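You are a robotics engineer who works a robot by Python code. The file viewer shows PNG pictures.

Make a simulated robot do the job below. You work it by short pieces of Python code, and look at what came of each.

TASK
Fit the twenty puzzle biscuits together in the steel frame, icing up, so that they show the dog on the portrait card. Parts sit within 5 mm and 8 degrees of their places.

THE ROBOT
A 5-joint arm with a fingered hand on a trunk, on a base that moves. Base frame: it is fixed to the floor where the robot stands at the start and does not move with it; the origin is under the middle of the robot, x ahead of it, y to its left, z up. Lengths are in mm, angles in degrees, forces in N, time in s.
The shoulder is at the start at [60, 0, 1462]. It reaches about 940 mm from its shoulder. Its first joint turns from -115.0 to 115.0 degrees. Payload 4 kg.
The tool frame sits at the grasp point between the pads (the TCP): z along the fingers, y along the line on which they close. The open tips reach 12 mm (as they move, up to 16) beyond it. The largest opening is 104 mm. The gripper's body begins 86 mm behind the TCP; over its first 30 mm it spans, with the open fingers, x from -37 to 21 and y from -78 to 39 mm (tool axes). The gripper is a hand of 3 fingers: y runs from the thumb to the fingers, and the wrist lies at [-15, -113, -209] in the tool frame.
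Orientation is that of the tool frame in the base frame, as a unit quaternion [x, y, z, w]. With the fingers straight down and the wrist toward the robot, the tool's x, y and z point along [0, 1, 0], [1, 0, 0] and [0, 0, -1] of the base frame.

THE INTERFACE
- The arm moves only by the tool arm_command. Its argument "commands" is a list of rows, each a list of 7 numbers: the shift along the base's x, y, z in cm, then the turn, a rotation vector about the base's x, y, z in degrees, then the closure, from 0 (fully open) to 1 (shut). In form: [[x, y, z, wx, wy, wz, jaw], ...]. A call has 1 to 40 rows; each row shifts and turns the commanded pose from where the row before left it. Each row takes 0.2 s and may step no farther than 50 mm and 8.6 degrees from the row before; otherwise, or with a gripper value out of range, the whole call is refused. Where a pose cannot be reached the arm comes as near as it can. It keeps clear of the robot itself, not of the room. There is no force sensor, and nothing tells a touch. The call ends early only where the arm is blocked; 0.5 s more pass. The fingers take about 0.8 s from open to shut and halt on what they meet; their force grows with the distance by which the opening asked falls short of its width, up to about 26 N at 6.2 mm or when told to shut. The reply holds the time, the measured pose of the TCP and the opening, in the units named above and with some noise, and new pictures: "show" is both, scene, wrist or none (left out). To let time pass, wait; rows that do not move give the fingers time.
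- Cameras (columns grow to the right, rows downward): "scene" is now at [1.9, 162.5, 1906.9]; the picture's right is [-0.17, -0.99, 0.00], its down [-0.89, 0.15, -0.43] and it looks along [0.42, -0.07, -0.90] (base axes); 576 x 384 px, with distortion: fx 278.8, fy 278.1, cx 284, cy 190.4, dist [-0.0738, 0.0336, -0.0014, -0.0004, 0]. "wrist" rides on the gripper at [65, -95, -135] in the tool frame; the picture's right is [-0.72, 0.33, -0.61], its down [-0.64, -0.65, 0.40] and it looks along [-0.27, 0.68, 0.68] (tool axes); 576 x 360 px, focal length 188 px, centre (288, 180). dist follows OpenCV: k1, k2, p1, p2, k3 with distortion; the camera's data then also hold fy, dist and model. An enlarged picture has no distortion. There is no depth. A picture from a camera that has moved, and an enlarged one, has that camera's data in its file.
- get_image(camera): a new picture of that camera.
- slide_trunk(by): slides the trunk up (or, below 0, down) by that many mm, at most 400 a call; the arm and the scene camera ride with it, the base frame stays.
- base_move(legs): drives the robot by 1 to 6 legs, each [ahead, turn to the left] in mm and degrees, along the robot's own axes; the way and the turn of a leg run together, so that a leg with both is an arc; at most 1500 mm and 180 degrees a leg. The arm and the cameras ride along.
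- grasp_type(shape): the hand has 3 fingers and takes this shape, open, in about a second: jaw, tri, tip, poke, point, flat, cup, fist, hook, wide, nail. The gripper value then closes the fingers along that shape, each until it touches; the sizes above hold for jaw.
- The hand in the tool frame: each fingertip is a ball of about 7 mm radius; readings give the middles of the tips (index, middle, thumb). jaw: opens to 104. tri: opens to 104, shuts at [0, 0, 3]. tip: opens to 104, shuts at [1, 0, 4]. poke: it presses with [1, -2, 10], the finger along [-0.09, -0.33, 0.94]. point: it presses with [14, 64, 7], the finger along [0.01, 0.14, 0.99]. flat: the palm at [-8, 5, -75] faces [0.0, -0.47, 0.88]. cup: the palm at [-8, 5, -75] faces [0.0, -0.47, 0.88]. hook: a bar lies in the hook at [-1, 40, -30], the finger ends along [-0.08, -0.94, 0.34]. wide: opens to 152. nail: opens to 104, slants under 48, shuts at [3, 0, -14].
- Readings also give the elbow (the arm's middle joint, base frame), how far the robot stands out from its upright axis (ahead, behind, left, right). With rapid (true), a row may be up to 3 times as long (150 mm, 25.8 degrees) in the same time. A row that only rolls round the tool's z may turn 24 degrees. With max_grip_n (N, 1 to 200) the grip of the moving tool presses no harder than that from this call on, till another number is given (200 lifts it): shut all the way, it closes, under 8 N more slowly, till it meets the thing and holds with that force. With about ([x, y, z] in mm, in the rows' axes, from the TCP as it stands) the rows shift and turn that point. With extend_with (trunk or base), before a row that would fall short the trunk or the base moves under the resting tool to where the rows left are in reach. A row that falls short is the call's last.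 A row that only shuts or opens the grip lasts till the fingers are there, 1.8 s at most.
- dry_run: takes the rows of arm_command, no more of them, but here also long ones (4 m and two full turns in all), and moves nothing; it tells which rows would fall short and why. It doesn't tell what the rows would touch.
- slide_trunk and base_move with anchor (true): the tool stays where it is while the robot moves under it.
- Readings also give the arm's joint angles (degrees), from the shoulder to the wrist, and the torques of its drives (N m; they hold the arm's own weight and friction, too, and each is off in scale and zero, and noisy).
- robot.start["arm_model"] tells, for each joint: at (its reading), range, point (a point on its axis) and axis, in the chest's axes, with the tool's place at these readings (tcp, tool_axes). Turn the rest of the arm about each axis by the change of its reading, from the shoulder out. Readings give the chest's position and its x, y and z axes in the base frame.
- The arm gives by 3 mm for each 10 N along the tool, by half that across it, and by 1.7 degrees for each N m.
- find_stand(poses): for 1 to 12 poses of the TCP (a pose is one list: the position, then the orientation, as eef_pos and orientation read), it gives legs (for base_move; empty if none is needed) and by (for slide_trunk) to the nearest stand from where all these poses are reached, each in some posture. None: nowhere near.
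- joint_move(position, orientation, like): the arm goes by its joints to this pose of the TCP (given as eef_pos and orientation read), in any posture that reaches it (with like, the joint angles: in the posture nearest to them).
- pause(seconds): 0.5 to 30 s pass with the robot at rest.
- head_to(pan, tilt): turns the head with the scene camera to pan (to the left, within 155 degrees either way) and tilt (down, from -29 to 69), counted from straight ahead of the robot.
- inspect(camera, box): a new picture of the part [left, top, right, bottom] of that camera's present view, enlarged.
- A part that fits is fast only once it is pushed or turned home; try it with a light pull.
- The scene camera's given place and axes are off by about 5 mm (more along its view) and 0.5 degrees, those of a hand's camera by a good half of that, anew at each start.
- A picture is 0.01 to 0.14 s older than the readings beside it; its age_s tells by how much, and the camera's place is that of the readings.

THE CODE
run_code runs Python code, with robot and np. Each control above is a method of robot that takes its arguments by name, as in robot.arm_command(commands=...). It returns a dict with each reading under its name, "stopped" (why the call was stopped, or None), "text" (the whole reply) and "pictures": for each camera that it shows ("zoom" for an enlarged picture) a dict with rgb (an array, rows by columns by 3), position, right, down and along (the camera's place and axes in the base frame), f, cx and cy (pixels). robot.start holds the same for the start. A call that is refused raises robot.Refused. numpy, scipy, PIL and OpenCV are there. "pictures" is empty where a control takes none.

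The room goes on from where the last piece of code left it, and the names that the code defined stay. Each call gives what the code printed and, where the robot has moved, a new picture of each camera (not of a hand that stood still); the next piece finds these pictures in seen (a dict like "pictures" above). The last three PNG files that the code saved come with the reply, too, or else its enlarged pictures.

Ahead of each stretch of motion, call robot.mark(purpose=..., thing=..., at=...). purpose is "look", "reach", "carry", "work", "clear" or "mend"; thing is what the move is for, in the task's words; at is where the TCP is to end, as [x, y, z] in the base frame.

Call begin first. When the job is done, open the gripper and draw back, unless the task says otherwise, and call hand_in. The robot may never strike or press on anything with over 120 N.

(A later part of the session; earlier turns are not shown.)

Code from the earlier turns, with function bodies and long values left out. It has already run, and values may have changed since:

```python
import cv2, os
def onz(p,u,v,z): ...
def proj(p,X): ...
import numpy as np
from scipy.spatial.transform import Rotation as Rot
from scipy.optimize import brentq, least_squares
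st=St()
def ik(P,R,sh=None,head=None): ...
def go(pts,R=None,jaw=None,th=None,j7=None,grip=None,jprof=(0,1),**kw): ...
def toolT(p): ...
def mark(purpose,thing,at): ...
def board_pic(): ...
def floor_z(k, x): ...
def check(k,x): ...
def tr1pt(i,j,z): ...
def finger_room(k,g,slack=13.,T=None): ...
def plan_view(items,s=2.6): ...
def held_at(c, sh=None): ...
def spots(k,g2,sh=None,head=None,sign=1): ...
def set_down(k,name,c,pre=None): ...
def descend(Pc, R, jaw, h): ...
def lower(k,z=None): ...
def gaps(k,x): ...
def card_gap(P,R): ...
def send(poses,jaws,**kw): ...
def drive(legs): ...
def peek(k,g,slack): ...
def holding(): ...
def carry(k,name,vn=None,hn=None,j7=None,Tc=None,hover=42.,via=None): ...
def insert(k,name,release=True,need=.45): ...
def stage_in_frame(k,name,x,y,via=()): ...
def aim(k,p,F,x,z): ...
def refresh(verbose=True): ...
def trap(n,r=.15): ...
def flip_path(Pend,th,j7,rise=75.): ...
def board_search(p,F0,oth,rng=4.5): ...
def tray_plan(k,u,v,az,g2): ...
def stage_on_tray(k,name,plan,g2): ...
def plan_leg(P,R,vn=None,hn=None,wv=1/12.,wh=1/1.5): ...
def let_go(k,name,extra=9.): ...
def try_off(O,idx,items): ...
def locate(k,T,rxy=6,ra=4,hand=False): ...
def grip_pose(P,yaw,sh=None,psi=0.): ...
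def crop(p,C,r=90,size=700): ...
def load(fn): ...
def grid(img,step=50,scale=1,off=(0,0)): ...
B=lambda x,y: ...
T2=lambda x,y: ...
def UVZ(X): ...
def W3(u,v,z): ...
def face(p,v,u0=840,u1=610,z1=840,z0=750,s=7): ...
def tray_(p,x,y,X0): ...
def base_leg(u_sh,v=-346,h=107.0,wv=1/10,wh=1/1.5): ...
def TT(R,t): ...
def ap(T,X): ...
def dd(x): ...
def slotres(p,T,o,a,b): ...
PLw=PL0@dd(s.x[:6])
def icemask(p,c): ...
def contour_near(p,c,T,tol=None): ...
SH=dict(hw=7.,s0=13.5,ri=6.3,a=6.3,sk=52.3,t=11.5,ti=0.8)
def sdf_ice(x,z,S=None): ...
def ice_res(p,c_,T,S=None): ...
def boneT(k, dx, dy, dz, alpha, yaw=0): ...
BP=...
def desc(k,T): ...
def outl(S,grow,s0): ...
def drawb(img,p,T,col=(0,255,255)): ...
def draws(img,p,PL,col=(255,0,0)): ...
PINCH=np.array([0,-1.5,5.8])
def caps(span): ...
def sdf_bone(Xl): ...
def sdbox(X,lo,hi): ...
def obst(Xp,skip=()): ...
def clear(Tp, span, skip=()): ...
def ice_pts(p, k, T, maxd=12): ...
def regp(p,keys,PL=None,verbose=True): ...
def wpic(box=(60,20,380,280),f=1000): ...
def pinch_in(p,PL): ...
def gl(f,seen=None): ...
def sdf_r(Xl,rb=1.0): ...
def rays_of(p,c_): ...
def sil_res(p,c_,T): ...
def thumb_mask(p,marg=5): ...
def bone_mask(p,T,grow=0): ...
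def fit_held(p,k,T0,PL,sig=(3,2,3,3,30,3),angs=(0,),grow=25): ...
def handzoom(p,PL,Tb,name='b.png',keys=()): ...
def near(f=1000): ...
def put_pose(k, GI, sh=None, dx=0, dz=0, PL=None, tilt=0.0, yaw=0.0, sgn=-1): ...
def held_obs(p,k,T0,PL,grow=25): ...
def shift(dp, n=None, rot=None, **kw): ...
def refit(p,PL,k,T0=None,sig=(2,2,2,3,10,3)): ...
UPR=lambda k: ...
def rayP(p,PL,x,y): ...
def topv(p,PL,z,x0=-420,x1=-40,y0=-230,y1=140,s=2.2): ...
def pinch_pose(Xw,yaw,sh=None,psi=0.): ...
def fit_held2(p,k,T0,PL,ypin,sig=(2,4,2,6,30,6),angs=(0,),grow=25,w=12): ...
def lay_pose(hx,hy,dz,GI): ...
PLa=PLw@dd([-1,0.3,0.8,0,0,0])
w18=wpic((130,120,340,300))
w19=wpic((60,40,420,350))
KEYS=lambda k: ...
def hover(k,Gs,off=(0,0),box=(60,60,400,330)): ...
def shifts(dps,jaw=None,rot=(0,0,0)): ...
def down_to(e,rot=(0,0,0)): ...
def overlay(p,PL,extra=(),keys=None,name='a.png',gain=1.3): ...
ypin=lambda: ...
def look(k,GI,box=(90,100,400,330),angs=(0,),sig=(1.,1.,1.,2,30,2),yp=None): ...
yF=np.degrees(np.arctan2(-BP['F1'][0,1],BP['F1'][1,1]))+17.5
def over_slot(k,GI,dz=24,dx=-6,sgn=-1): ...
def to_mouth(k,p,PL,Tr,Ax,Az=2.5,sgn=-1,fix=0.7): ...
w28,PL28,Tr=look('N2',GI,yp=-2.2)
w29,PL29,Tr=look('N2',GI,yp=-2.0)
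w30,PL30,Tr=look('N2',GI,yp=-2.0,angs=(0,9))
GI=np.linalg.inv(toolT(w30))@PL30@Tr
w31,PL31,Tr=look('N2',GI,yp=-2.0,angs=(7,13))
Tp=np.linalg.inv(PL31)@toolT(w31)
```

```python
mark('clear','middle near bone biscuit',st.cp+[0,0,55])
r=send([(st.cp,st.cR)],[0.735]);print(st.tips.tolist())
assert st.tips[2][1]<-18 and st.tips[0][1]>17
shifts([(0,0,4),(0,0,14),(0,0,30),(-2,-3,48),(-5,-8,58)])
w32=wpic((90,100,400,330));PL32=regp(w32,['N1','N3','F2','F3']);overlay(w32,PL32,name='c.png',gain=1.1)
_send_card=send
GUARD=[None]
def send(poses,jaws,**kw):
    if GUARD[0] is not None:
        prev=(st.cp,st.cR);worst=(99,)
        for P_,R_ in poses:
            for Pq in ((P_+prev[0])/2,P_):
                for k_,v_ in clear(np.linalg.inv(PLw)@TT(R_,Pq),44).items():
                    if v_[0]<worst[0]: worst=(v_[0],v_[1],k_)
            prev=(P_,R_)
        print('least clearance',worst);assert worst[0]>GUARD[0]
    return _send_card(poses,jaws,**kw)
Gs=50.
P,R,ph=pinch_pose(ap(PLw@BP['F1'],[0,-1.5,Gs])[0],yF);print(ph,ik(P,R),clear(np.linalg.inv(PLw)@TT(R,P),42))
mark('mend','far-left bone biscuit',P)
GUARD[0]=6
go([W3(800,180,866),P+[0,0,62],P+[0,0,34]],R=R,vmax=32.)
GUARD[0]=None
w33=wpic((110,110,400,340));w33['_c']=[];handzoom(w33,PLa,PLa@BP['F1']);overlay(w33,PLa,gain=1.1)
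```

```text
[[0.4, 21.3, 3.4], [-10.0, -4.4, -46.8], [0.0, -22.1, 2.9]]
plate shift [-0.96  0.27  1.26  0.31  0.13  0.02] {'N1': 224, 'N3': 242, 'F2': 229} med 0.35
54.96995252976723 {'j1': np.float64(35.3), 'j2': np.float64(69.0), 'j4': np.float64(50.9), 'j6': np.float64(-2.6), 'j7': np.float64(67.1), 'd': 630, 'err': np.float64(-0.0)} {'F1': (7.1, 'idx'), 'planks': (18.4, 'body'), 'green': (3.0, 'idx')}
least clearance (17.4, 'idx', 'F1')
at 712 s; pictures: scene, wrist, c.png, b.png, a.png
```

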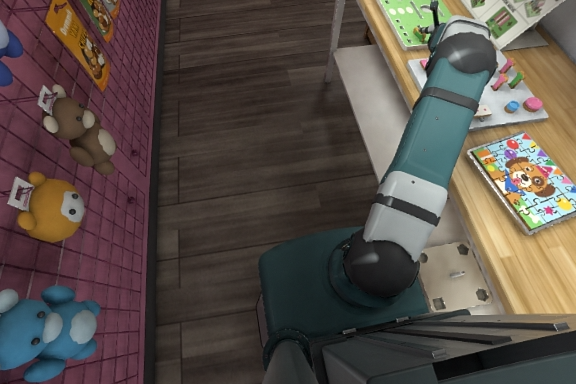

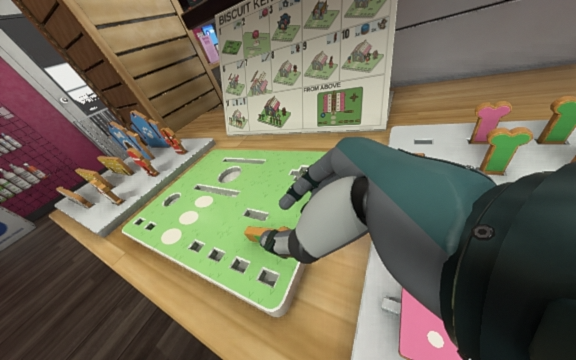

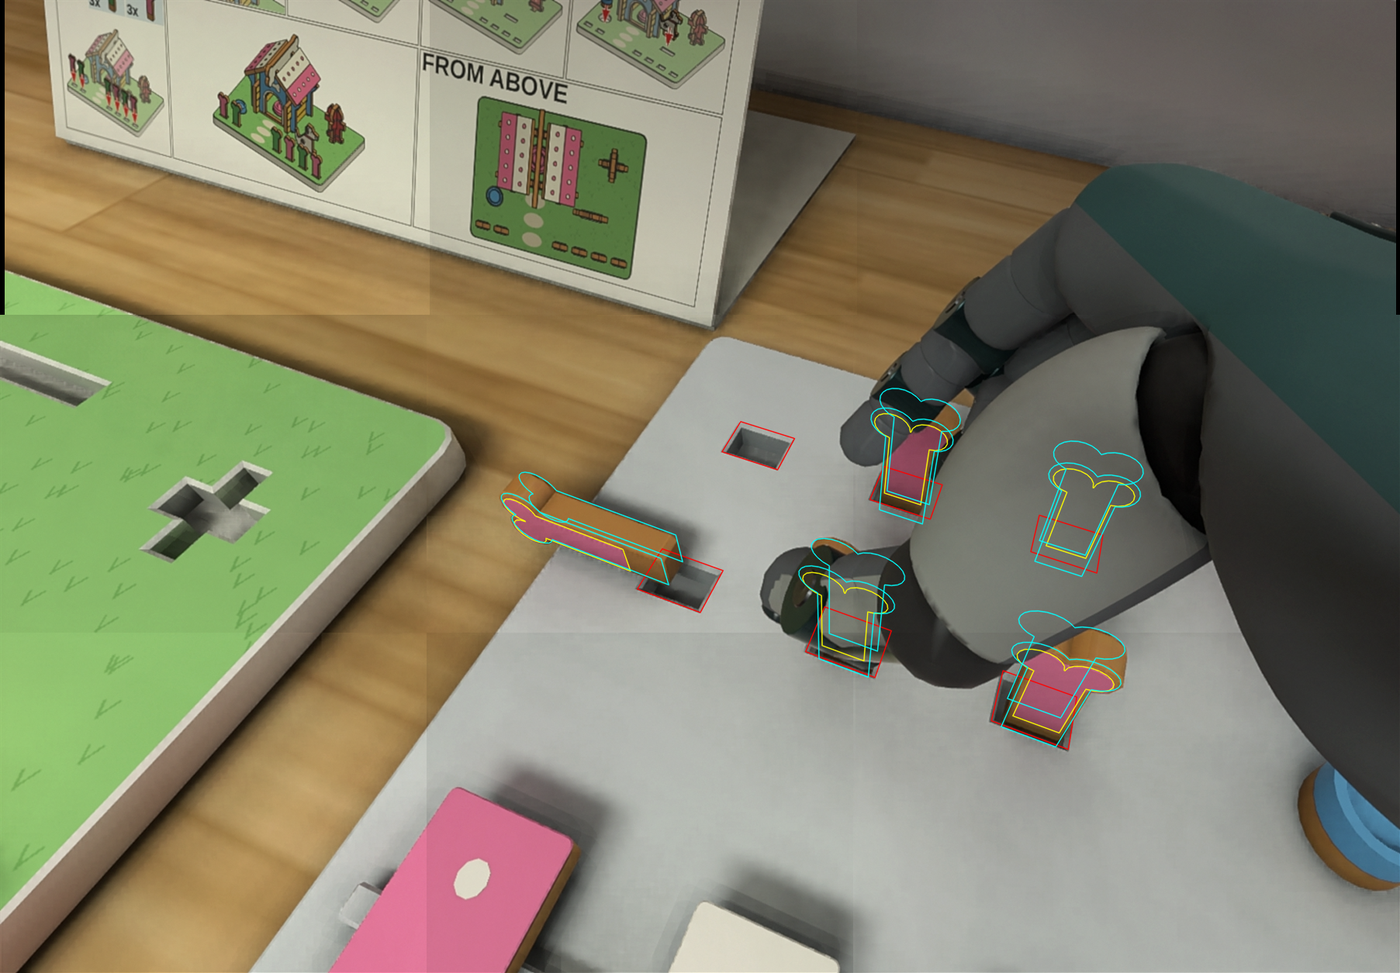

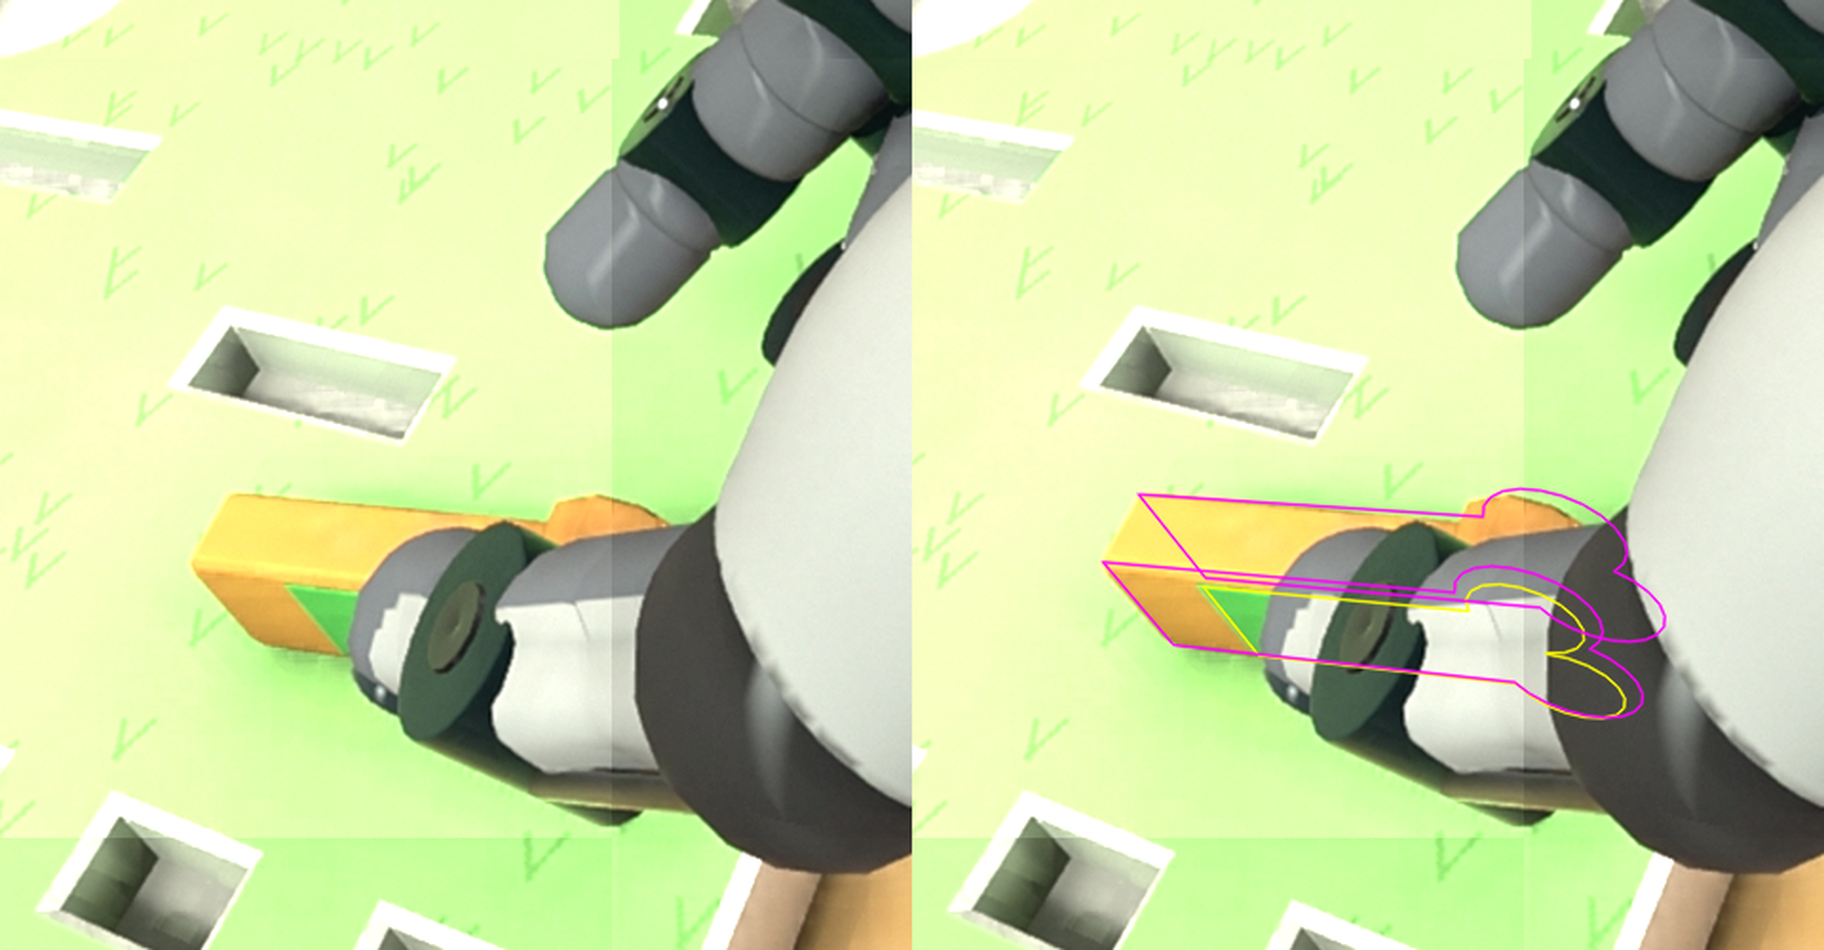

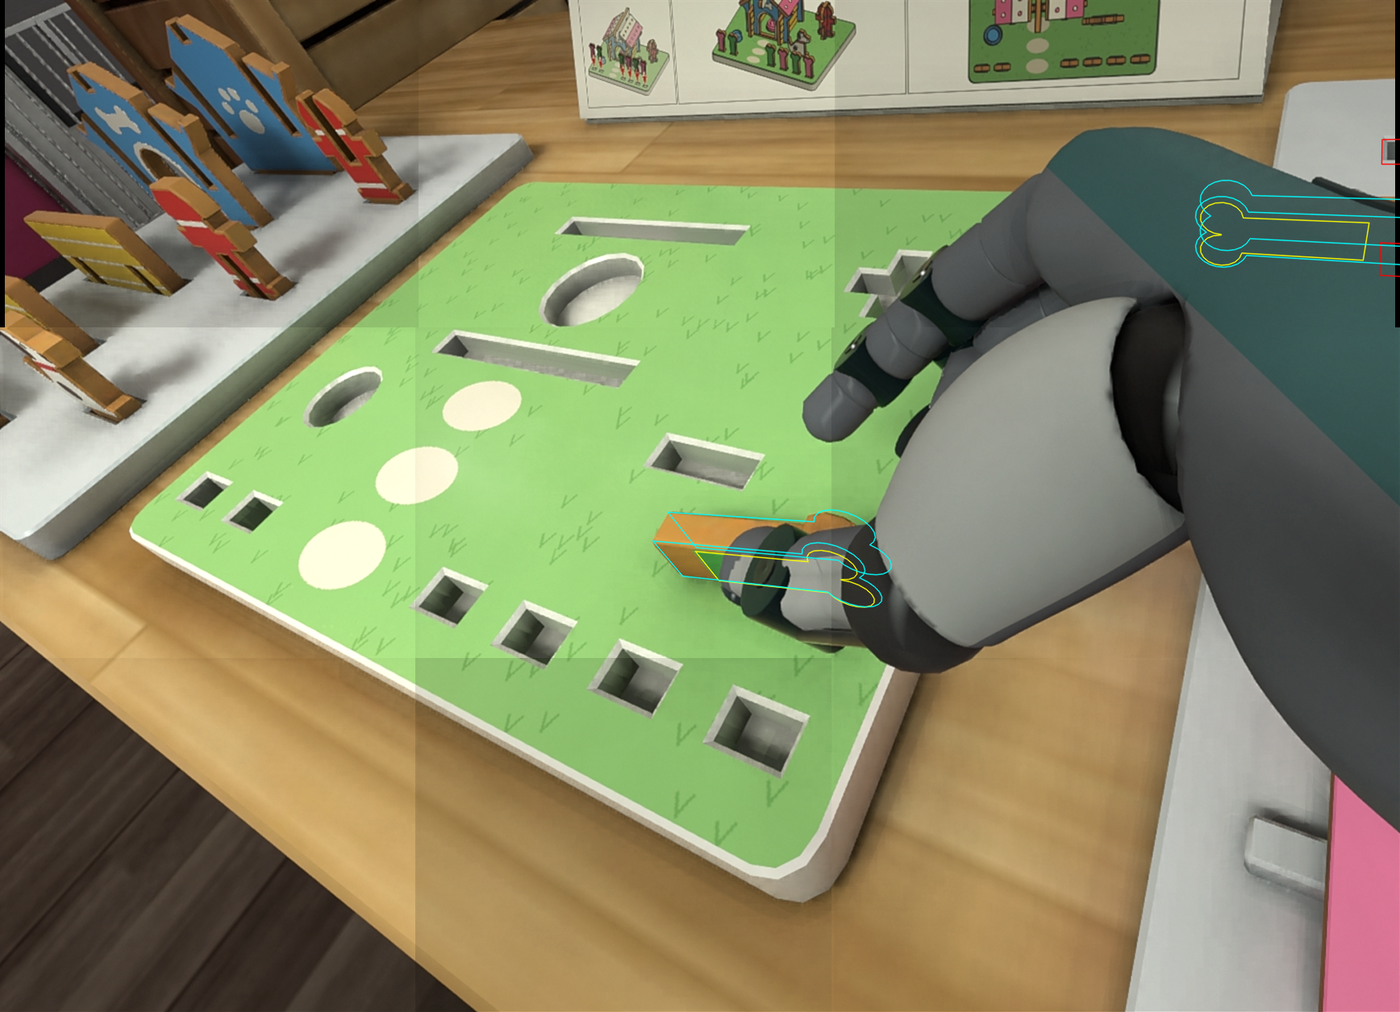

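```python
GS=[(-201.5,-179.7,-195,-181.3),(-239.5,-217.7,-195,-181.3),(-277.5,-255.8,-195,-181.3),(-315.7,-293.8,-195,-181.3),(-270.7,-230.3,-129.7,-115.7)]
def reg_green(p,PL):
    # edges of the board's slots: green outside, white chamfer inside
    im=cv2.GaussianBlur(p['rgb'].astype(np.float32),(0,0),0.8)+2;g=(im[...,1]-im[...,2])/im[...,1]
    bad=thumb_mask(p,10)|bone_mask(p,PL@BP['F1'],8);H,W=g.shape
    X=[];N=[]
    for x0,x1,y0,y1 in GS:
        for t in np.linspace(.15,.85,7):
            X+=[(x0+(x1-x0)*t,y0),(x0+(x1-x0)*t,y1),(x0,y0+(y1-y0)*t),(x1,y0+(y1-y0)*t)];N+=[(0,-1),(0,1),(-1,0),(1,0)]
    X=np.c_[np.array(X),np.full(len(X),2.6)];N=np.c_[np.array(N),np.zeros(len(N))]
    for rng in (4.,1.5):
        ts=np.linspace(-rng,rng,41);obs=[];idx=[]
        for i in range(len(X)):
            q=proj(p,ap(PL,X[i]+ts[:,None]*N[i]));ii=np.round(q).astype(int)
            if (ii<3).any() or (ii[:,0]>W-4).any() or (ii[:,1]>H-4).any() or bad[ii[:,1],ii[:,0]].any(): continue
            v=cv2.remap(g,q[None,:,0].astype(np.float32),q[None,:,1].astype(np.float32),cv2.INTER_LINEAR)[0];d=np.convolve(np.gradient(v),np.ones(3)/3,'same');j=np.argmax(d)
            if v[-1]-v[:max(j,1)].min()>0.15 and 1<j<39: obs.append(q[j]);idx.append(i)
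        d=rays_of(p,np.array(obs));C0=TT(np.eye(3),[-240,-160,0])
        f=lambda x:PL@C0@dd(x)@np.linalg.inv(C0)
        def res(x):
            Ti=np.linalg.inv(f(x));o=ap(Ti,p['position'])[0];e=d@Ti[:3,:3].T;Y=o+e*((2.6-o[2])/e[:,2])[:,None]
            return np.r_[((Y-X[idx])*N[idx]).sum(1)*4,x[:3]*.2,x[3:]*6]
        s=least_squares(res,np.zeros(6),loss='cauchy');PL=f(s.x)
    print('board',len(idx),np.round(np.linalg.inv(PLa)@PL@np.array([-240,-160,0,1.])-[-240,-160,0,1],2)[:3],'med %.2f'%np.median(np.abs(s.fun)));return PL
def brown_sil(p,T,grow=14):
    im=cv2.GaussianBlur(p['rgb'].astype(np.float32),(0,0),0.7)+2
    br=((im[...,0]/im[...,1]>1.1)&(im[...,0]/im[...,2]>1.7)).astype(np.uint8);grn=(im[...,1]/im[...,0]>1.05).astype(np.uint8)
    o=outl(SH,0,SH['s0']);q=proj(p,ap(T,np.c_[o[:,0],np.full(len(o),-5.5),o[:,1]]));ice=np.zeros_like(br);cv2.fillPoly(ice,[np.round(q).astype(np.int32)],1)
    br=cv2.morphologyEx(br&bone_mask(p,T,grow+4),cv2.MORPH_OPEN,np.ones((3,3)))
    cs,_=cv2.findContours(cv2.resize(br,None,fx=2,fy=2,interpolation=cv2.INTER_NEAREST),cv2.RETR_LIST,cv2.CHAIN_APPROX_NONE)
    c=(np.vstack([c[:,0] for c in cs if cv2.contourArea(c)>200])+.5)/2-.5;ii=np.round(c).astype(int)
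    ok=(cv2.dilate(grn,np.ones((7,7)))&(1-thumb_mask(p,4))&bone_mask(p,T,grow))[ii[:,1],ii[:,0]]>0
    isi=cv2.dilate(ice,np.ones((9,9)))[ii[:,1],ii[:,0]]>0
    return c[ok&~isi][::2],c[ok&isi][::2]
G18,G19,G33=[reg_green(p,PLa) for p in (w18,w19,w33)]
vs=[(w18,G18),(w19,G19),(w33,G33)]
for it in range(2):
    ob_=[brown_sil(p,G@BP['F1']) for p,G in vs];C0=TT(np.eye(3),[0,0,30.]);f=lambda x:BP['F1']@C0@dd(x)@np.linalg.inv(C0)
    def res(x): return np.concatenate([sil_res(p,a,G@f(x)) for (p,G),(a,b) in zip(vs,ob_)]+[ice_res(p,b,G@f(x)) for (p,G),(a,b) in zip(vs,ob_)]+[x*.3])
    s=least_squares(res,np.zeros(6),loss='cauchy',f_scale=1.5);BP['F1']=f(s.x);print(np.round(s.x,2),np.median(np.abs(s.fun)))
desc('N2',BP['F1']);print('low points',np.round(ap(BP['F1'],[[8.5,0,1],[SH['a'],0,SH['sk']]])-[[0,0,0],[0,0,7.7]],1).tolist())
w33['_c']=np.vstack(ob_[2]);handzoom(w33,G33,G33@BP['F1'])
Tp=pinch_in(w33,G33);e=Tp[:3,3]-ap(BP['F1'],[0,-1.5,Gs])[0];print(e,np.round(BP['F1'][:3,:3].T@Tp[:3,1],3))
Tq=Tp@TT(np.eye(3),-PINCH);Tq[:3,3]-=e;print(clear(Tq,42))
# plank height
for pt in [(1330,778)]: print([np.round(ap(np.linalg.inv(G33),onz(w33,pt[0]*w33['rgb'].shape[1]/1400,pt[1]*w33['rgb'].shape[1]/1400,766+z))[0],1) for z in (16,20,24)])
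```

```text
board 134 [ 1.09 -0.13  1.63] med 0.80
board 140 [ 0.41 -1.09  0.75] med 1.00
board 140 [ 0.17 -0.43  1.12] med 0.85
[ 0.37 -0.15 -1.28  2.93 -3.57 -2.3 ] 1.1837075090620108
[ 0.3  -0.38  0.04  0.37  0.61 -3.48] 0.753520012365432
N2 foot [-234.2 -155.3   10.7] head [-182.8 -151.2   17.4] incl 82.6 normal yaw 4.0 tilt -5.0
low points [[-232.1, -155.9, 2.4], [-181.2, -151.6, 3.5]]
[ 1.91428763  3.02406525 31.52098862] [-0.062  0.997 -0.041]
{'F1': (7.0, 'idx'), 'table': (24.7, 'idx'), 'planks': (17.8, 'body'), 'green': (2.7, 'idx')}
[array([ -79.1, -162.6,   14.8]), array([ -79.4, -164.2,   18.8]), array([ -79.7, -165.8,   22.8])]
at 712 s; pictures: b.png
```

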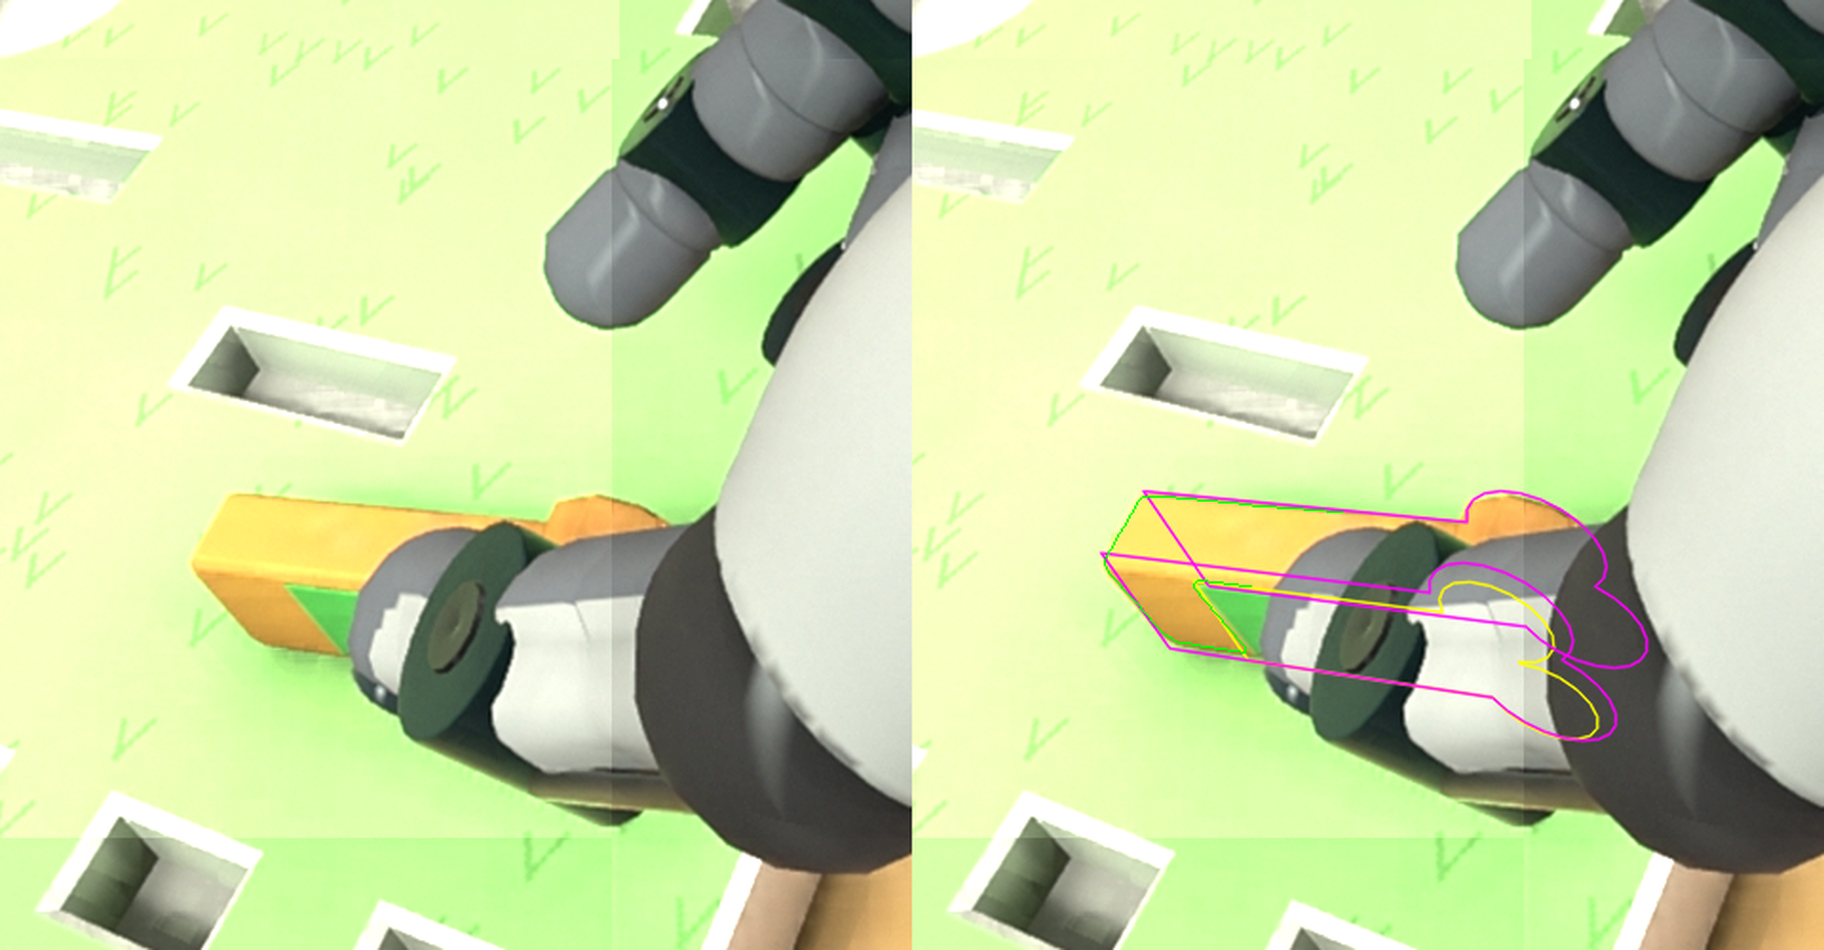

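```python
def mkF(x):
    Rb=Rot.from_euler('yz',[83.8,x[2]],degrees=True).as_matrix();return TT(Rb,np.array([x[0],x[1],2.6+14.05+x[3]])-Rb@np.array([0,0,SH['sk']]))
x=np.array([-182.3,-150.5,5,0])
for it in range(2):
    ob_=[brown_sil(p,G@mkF(x)) for p,G in vs]
    def res(x): return np.concatenate([sil_res(p,a,G@mkF(x)) for (p,G),(a,b) in zip(vs,ob_)]+[ice_res(p,b,G@mkF(x)) for (p,G),(a,b) in zip(vs,ob_)]+[[x[3]*2]])
    s=least_squares(res,x,loss='cauchy',f_scale=1.5);x=s.x;print(np.round(x,2),np.median(np.abs(s.fun)))
BP['F1']=mkF(x)
w33['_c']=np.vstack(ob_[2]);handzoom(w33,G33,G33@BP['F1']);w18['_c']=np.vstack(ob_[0]);handzoom(w18,G18,G18@BP['F1'],'a.png')
Tp=pinch_in(w33,G33);e=Tp[:3,3]-ap(BP['F1'],[0,-1.5,Gs])[0];print(e,np.round(BP['F1'][:3,:3].T@Tp[:3,1],3))
```

```text
[-182.03 -150.25    5.58    0.19] 0.6686456516952478
[-182.02 -150.25    5.58    0.2 ] 0.673191218264493
[ 1.84684629  2.20500786 32.22495039] [ 0.028  0.999 -0.023]
at 712 s; pictures: b.png, a.png
```

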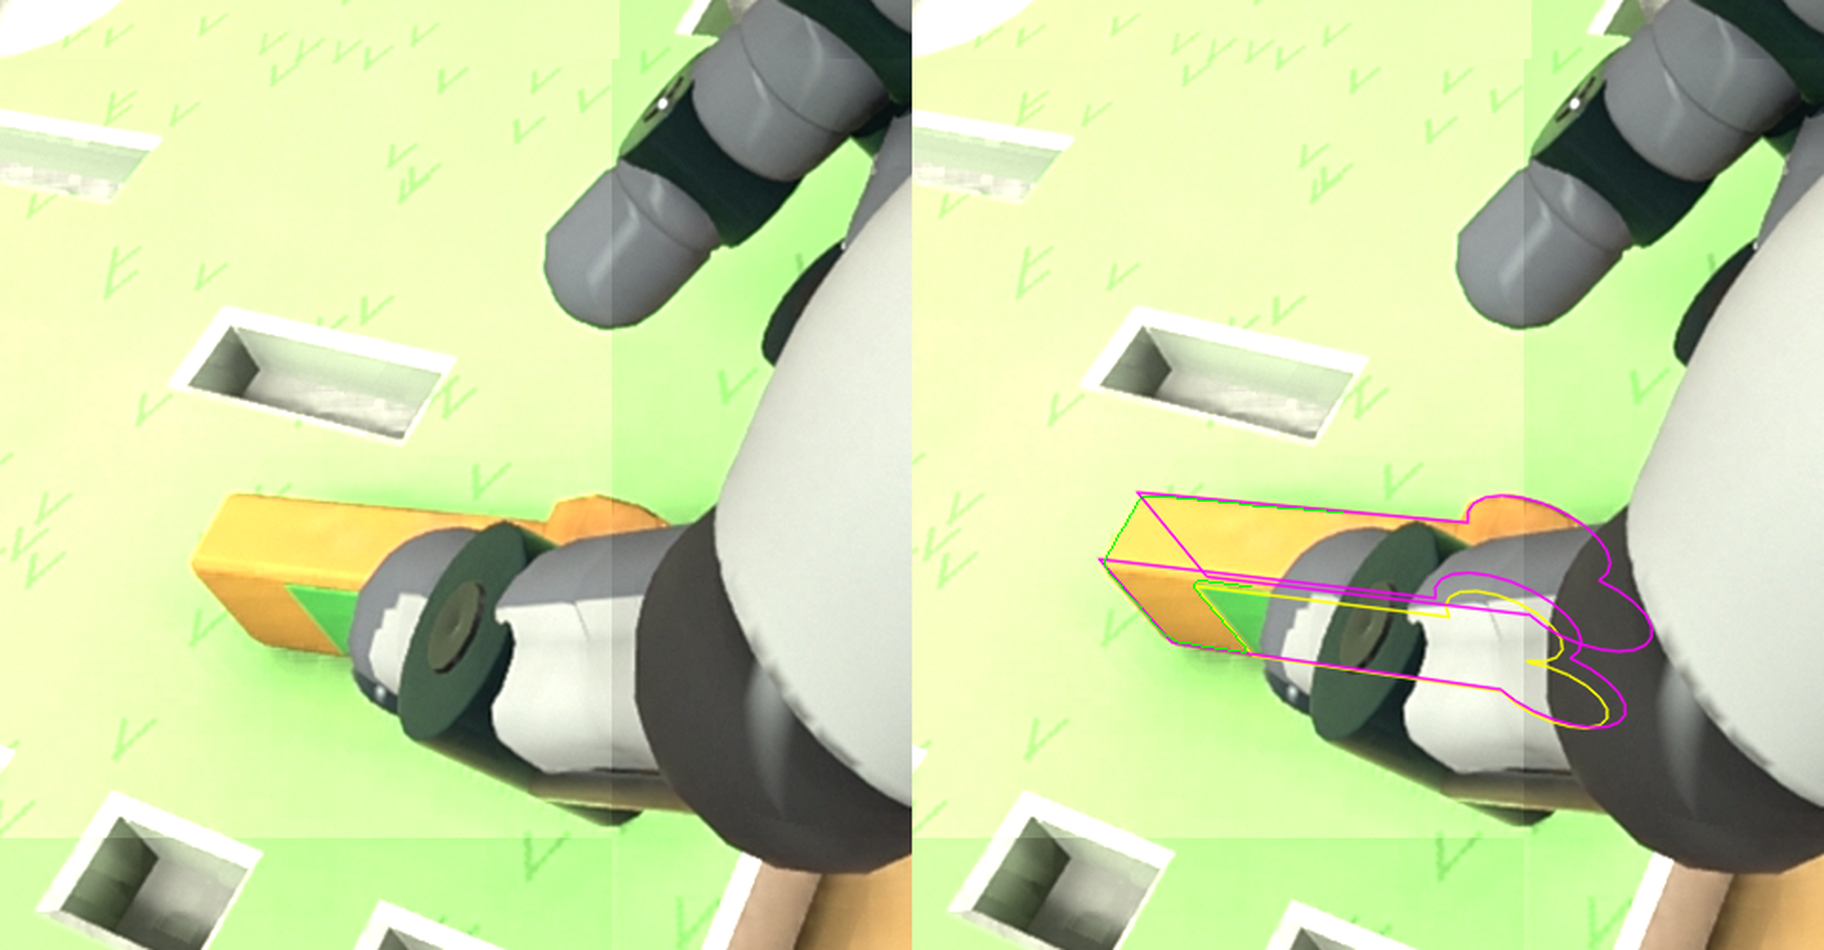

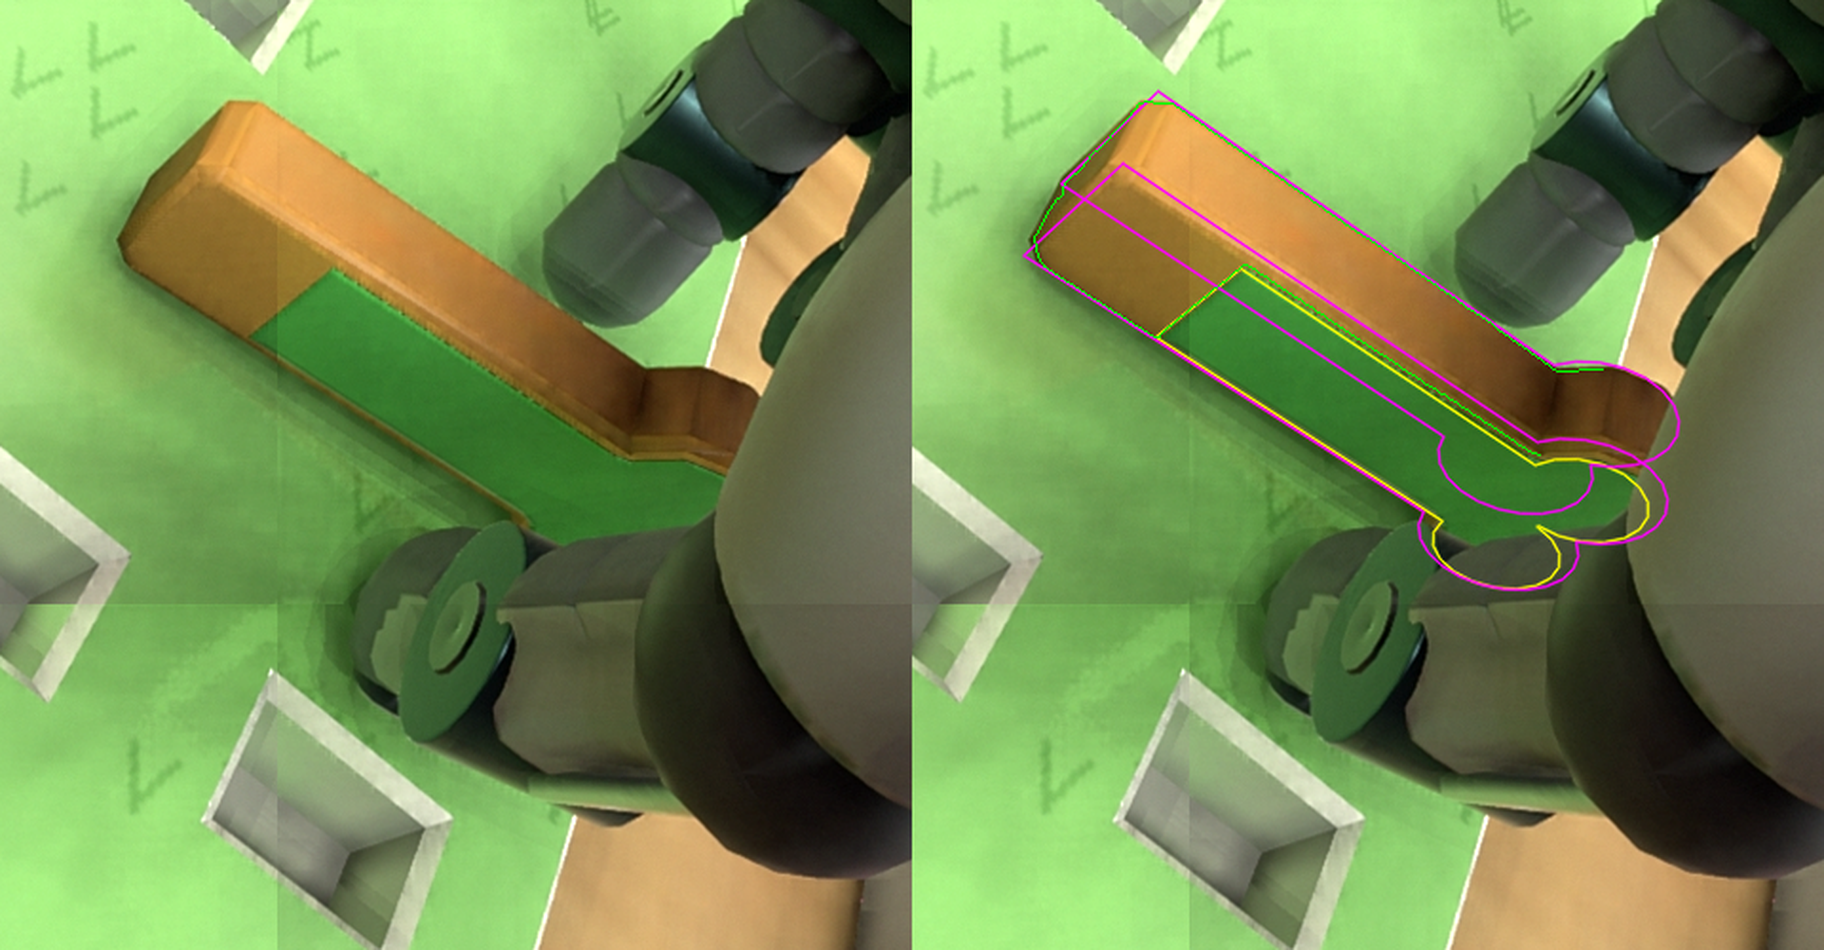

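```python
down_to(e-[0,0,1.2],rot=(1.2,0,-1))
w34=wpic((110,110,400,340));G34=reg_green(w34,PLa);w34['_c']=[];handzoom(w34,G34,G34@BP['F1'])
Tp=pinch_in(w34,G34);print('pinch in bone',np.round((np.linalg.inv(BP['F1'])@Tp)[:3,3],1),np.round(BP['F1'][:3,:3].T@Tp[:3,1],3),st.tips.tolist())
```

```text
board 133 [-0.62  0.4   2.57] med 0.52
pinch in bone [-1.  -2.3 48.9] [ 0.012  1.    -0.014] [[0.4, 21.3, 3.4], [-10.0, -4.4, -46.8], [0.0, -22.1, 2.9]]
at 714 s; pictures: scene, wrist, b.png
```

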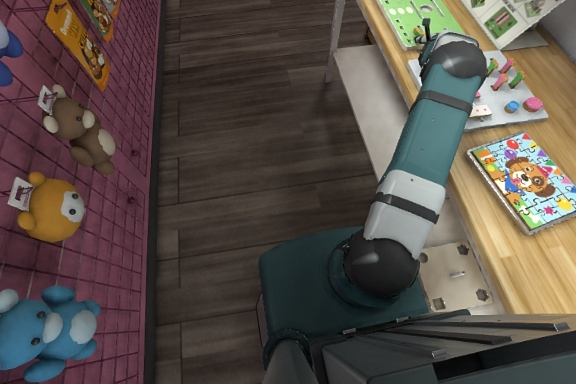

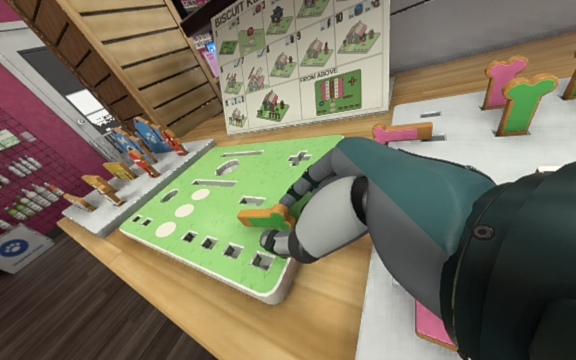

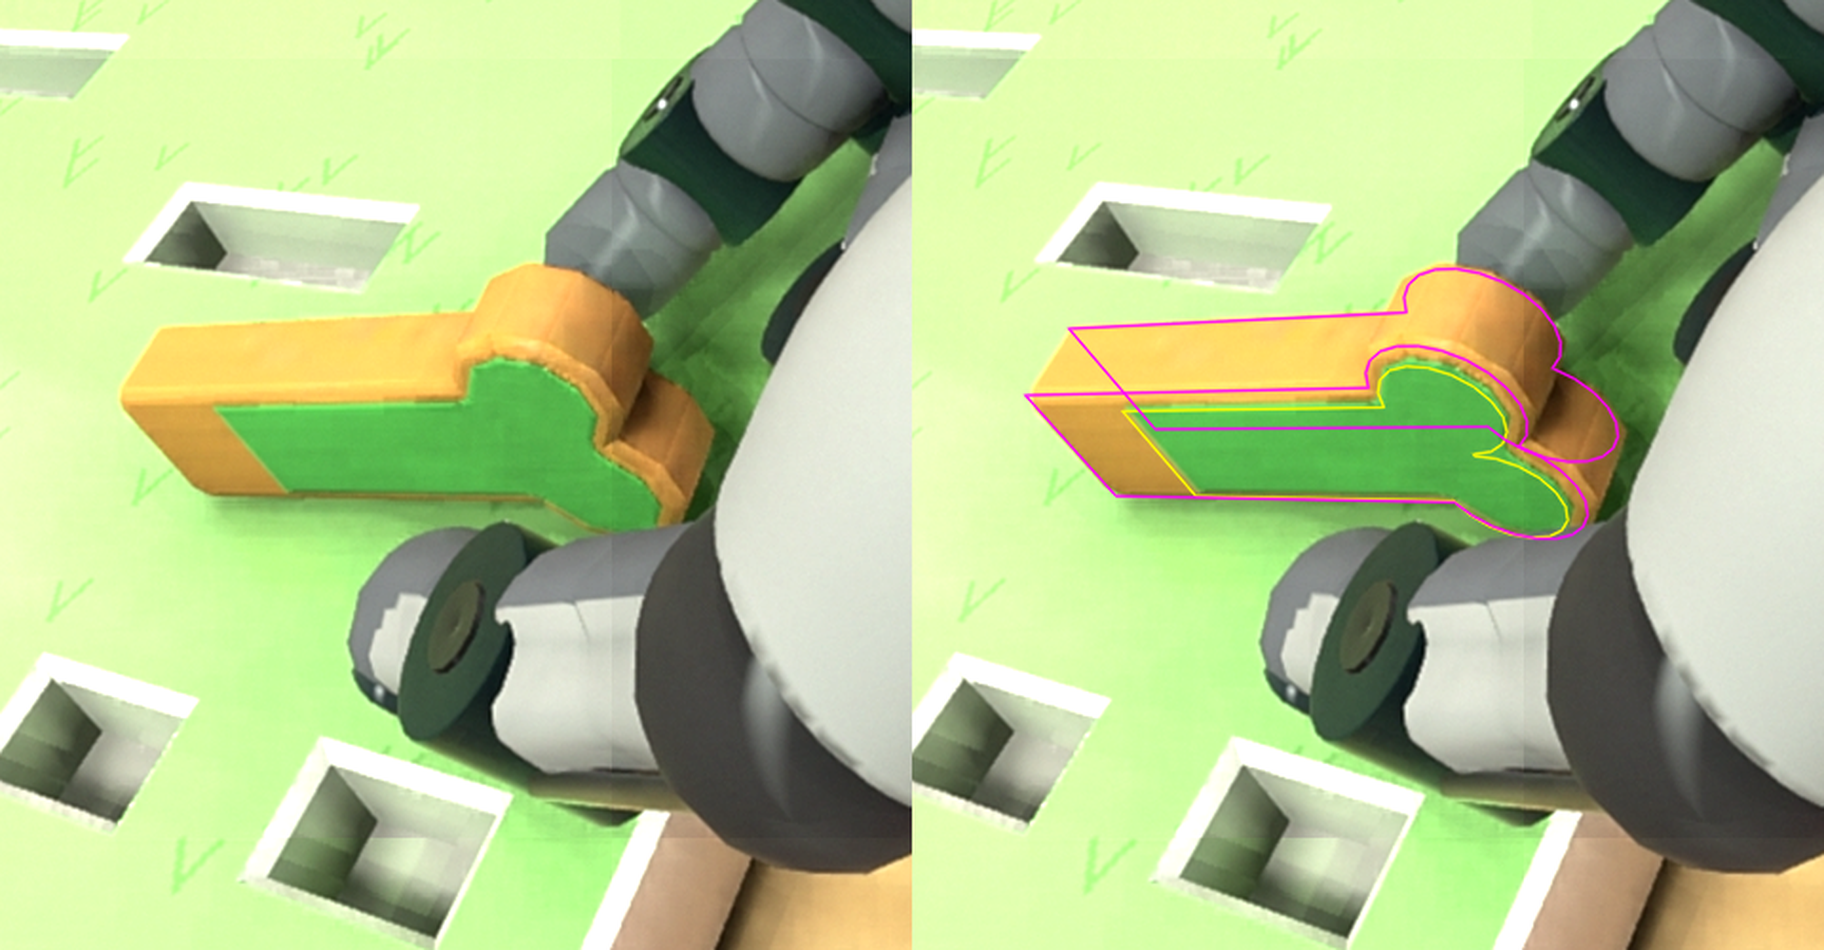

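```python
r=send([(st.cp,st.cR)],[1.0],max_grip_n=1);print(st.tips.tolist())
sp=np.linalg.norm(st.tips[0]-st.tips[2]);assert 21<sp<27
GI=np.linalg.inv(toolT(w34))@G34@BP['F1']
shifts([(0,0,3),(0,0,10),(1,0,22),(2,0,36)])
w35=wpic((150,140,340,300));T0=toolT(w35)@GI
cs,ci=brown_sil(w35,T0,22);C0=TT(np.eye(3),[0,0,48.]);f=lambda x:T0@C0@dd(x)@np.linalg.inv(C0)
s=least_squares(lambda x:np.r_[sil_res(w35,cs,f(x)),ice_res(w35,ci,f(x)),x/np.array([1,1,1,2,20,3])*4],np.zeros(6),loss='soft_l1',f_scale=1.5);print(np.round(s.x,1),np.median(np.abs(s.fun)))
Tb=f(s.x);w35['_c']=np.vstack([cs,ci]);handzoom(w35,PLa,Tb);GI=np.linalg.inv(toolT(w35))@Tb;print(np.round(ap(np.linalg.inv(GI),PINCH),1))
for ush in (945,975,1000):
    leg,sh1,h1,c1=base_leg(ush,v=-338,h=106.5)
    T,Tb_,g=put_pose('F1',GI,sh1,dx=8,dz=-10,sgn=1);k_=ik(T[:3,3],T[:3,:3],sh1,h1)
    P,R,ph=pinch_pose(ap(PLw@BP['N1'],[0,-1.5,50])[0],16.6,sh1)
    print(ush,leg,np.round(c1),round(h1,1),'gamma %.1f'%g,k_['j1'],clear(np.linalg.inv(PLw)@T,42,('F1',)),'| N1 phi %.1f'%ph,ik(P,R,sh1,h1)['j1'],clear(np.linalg.inv(PLw)@TT(R,P),42))
```

```text
[[1.3, 6.2, 4.6], [-9.3, -4.1, -48.2], [0.1, -16.6, 4.5]]
[ 2.7 -2.2  0.1 -0.7 -0.2  0.5] 11.369924158298168
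[[-3.7 -0.1 48.7]]
945 [788.0, -0.9] [ 885. -333.] 107.3 gamma 10.2 106.9 {} | N1 phi -10.0 103.7 {'N1': (7.1, 'idx'), 'plate': (4.3, 'idx'), 'table': (17.2, 'idx')}
975 [818.0, -0.9] [ 915. -333.] 107.3 gamma 8.5 108.9 {} | N1 phi -12.0 106.2 {'N1': (7.1, 'idx'), 'plate': (4.3, 'idx'), 'table': (17.2, 'idx')}
1000 [843.0, -0.9] [ 940. -333.] 107.3 gamma 7.0 110.6 {} | N1 phi -13.7 108.2 {'N1': (7.1, 'idx'), 'plate': (4.3, 'idx'), 'table': (17.2, 'idx')}
at 716 s; pictures: scene, wrist, b.png
```

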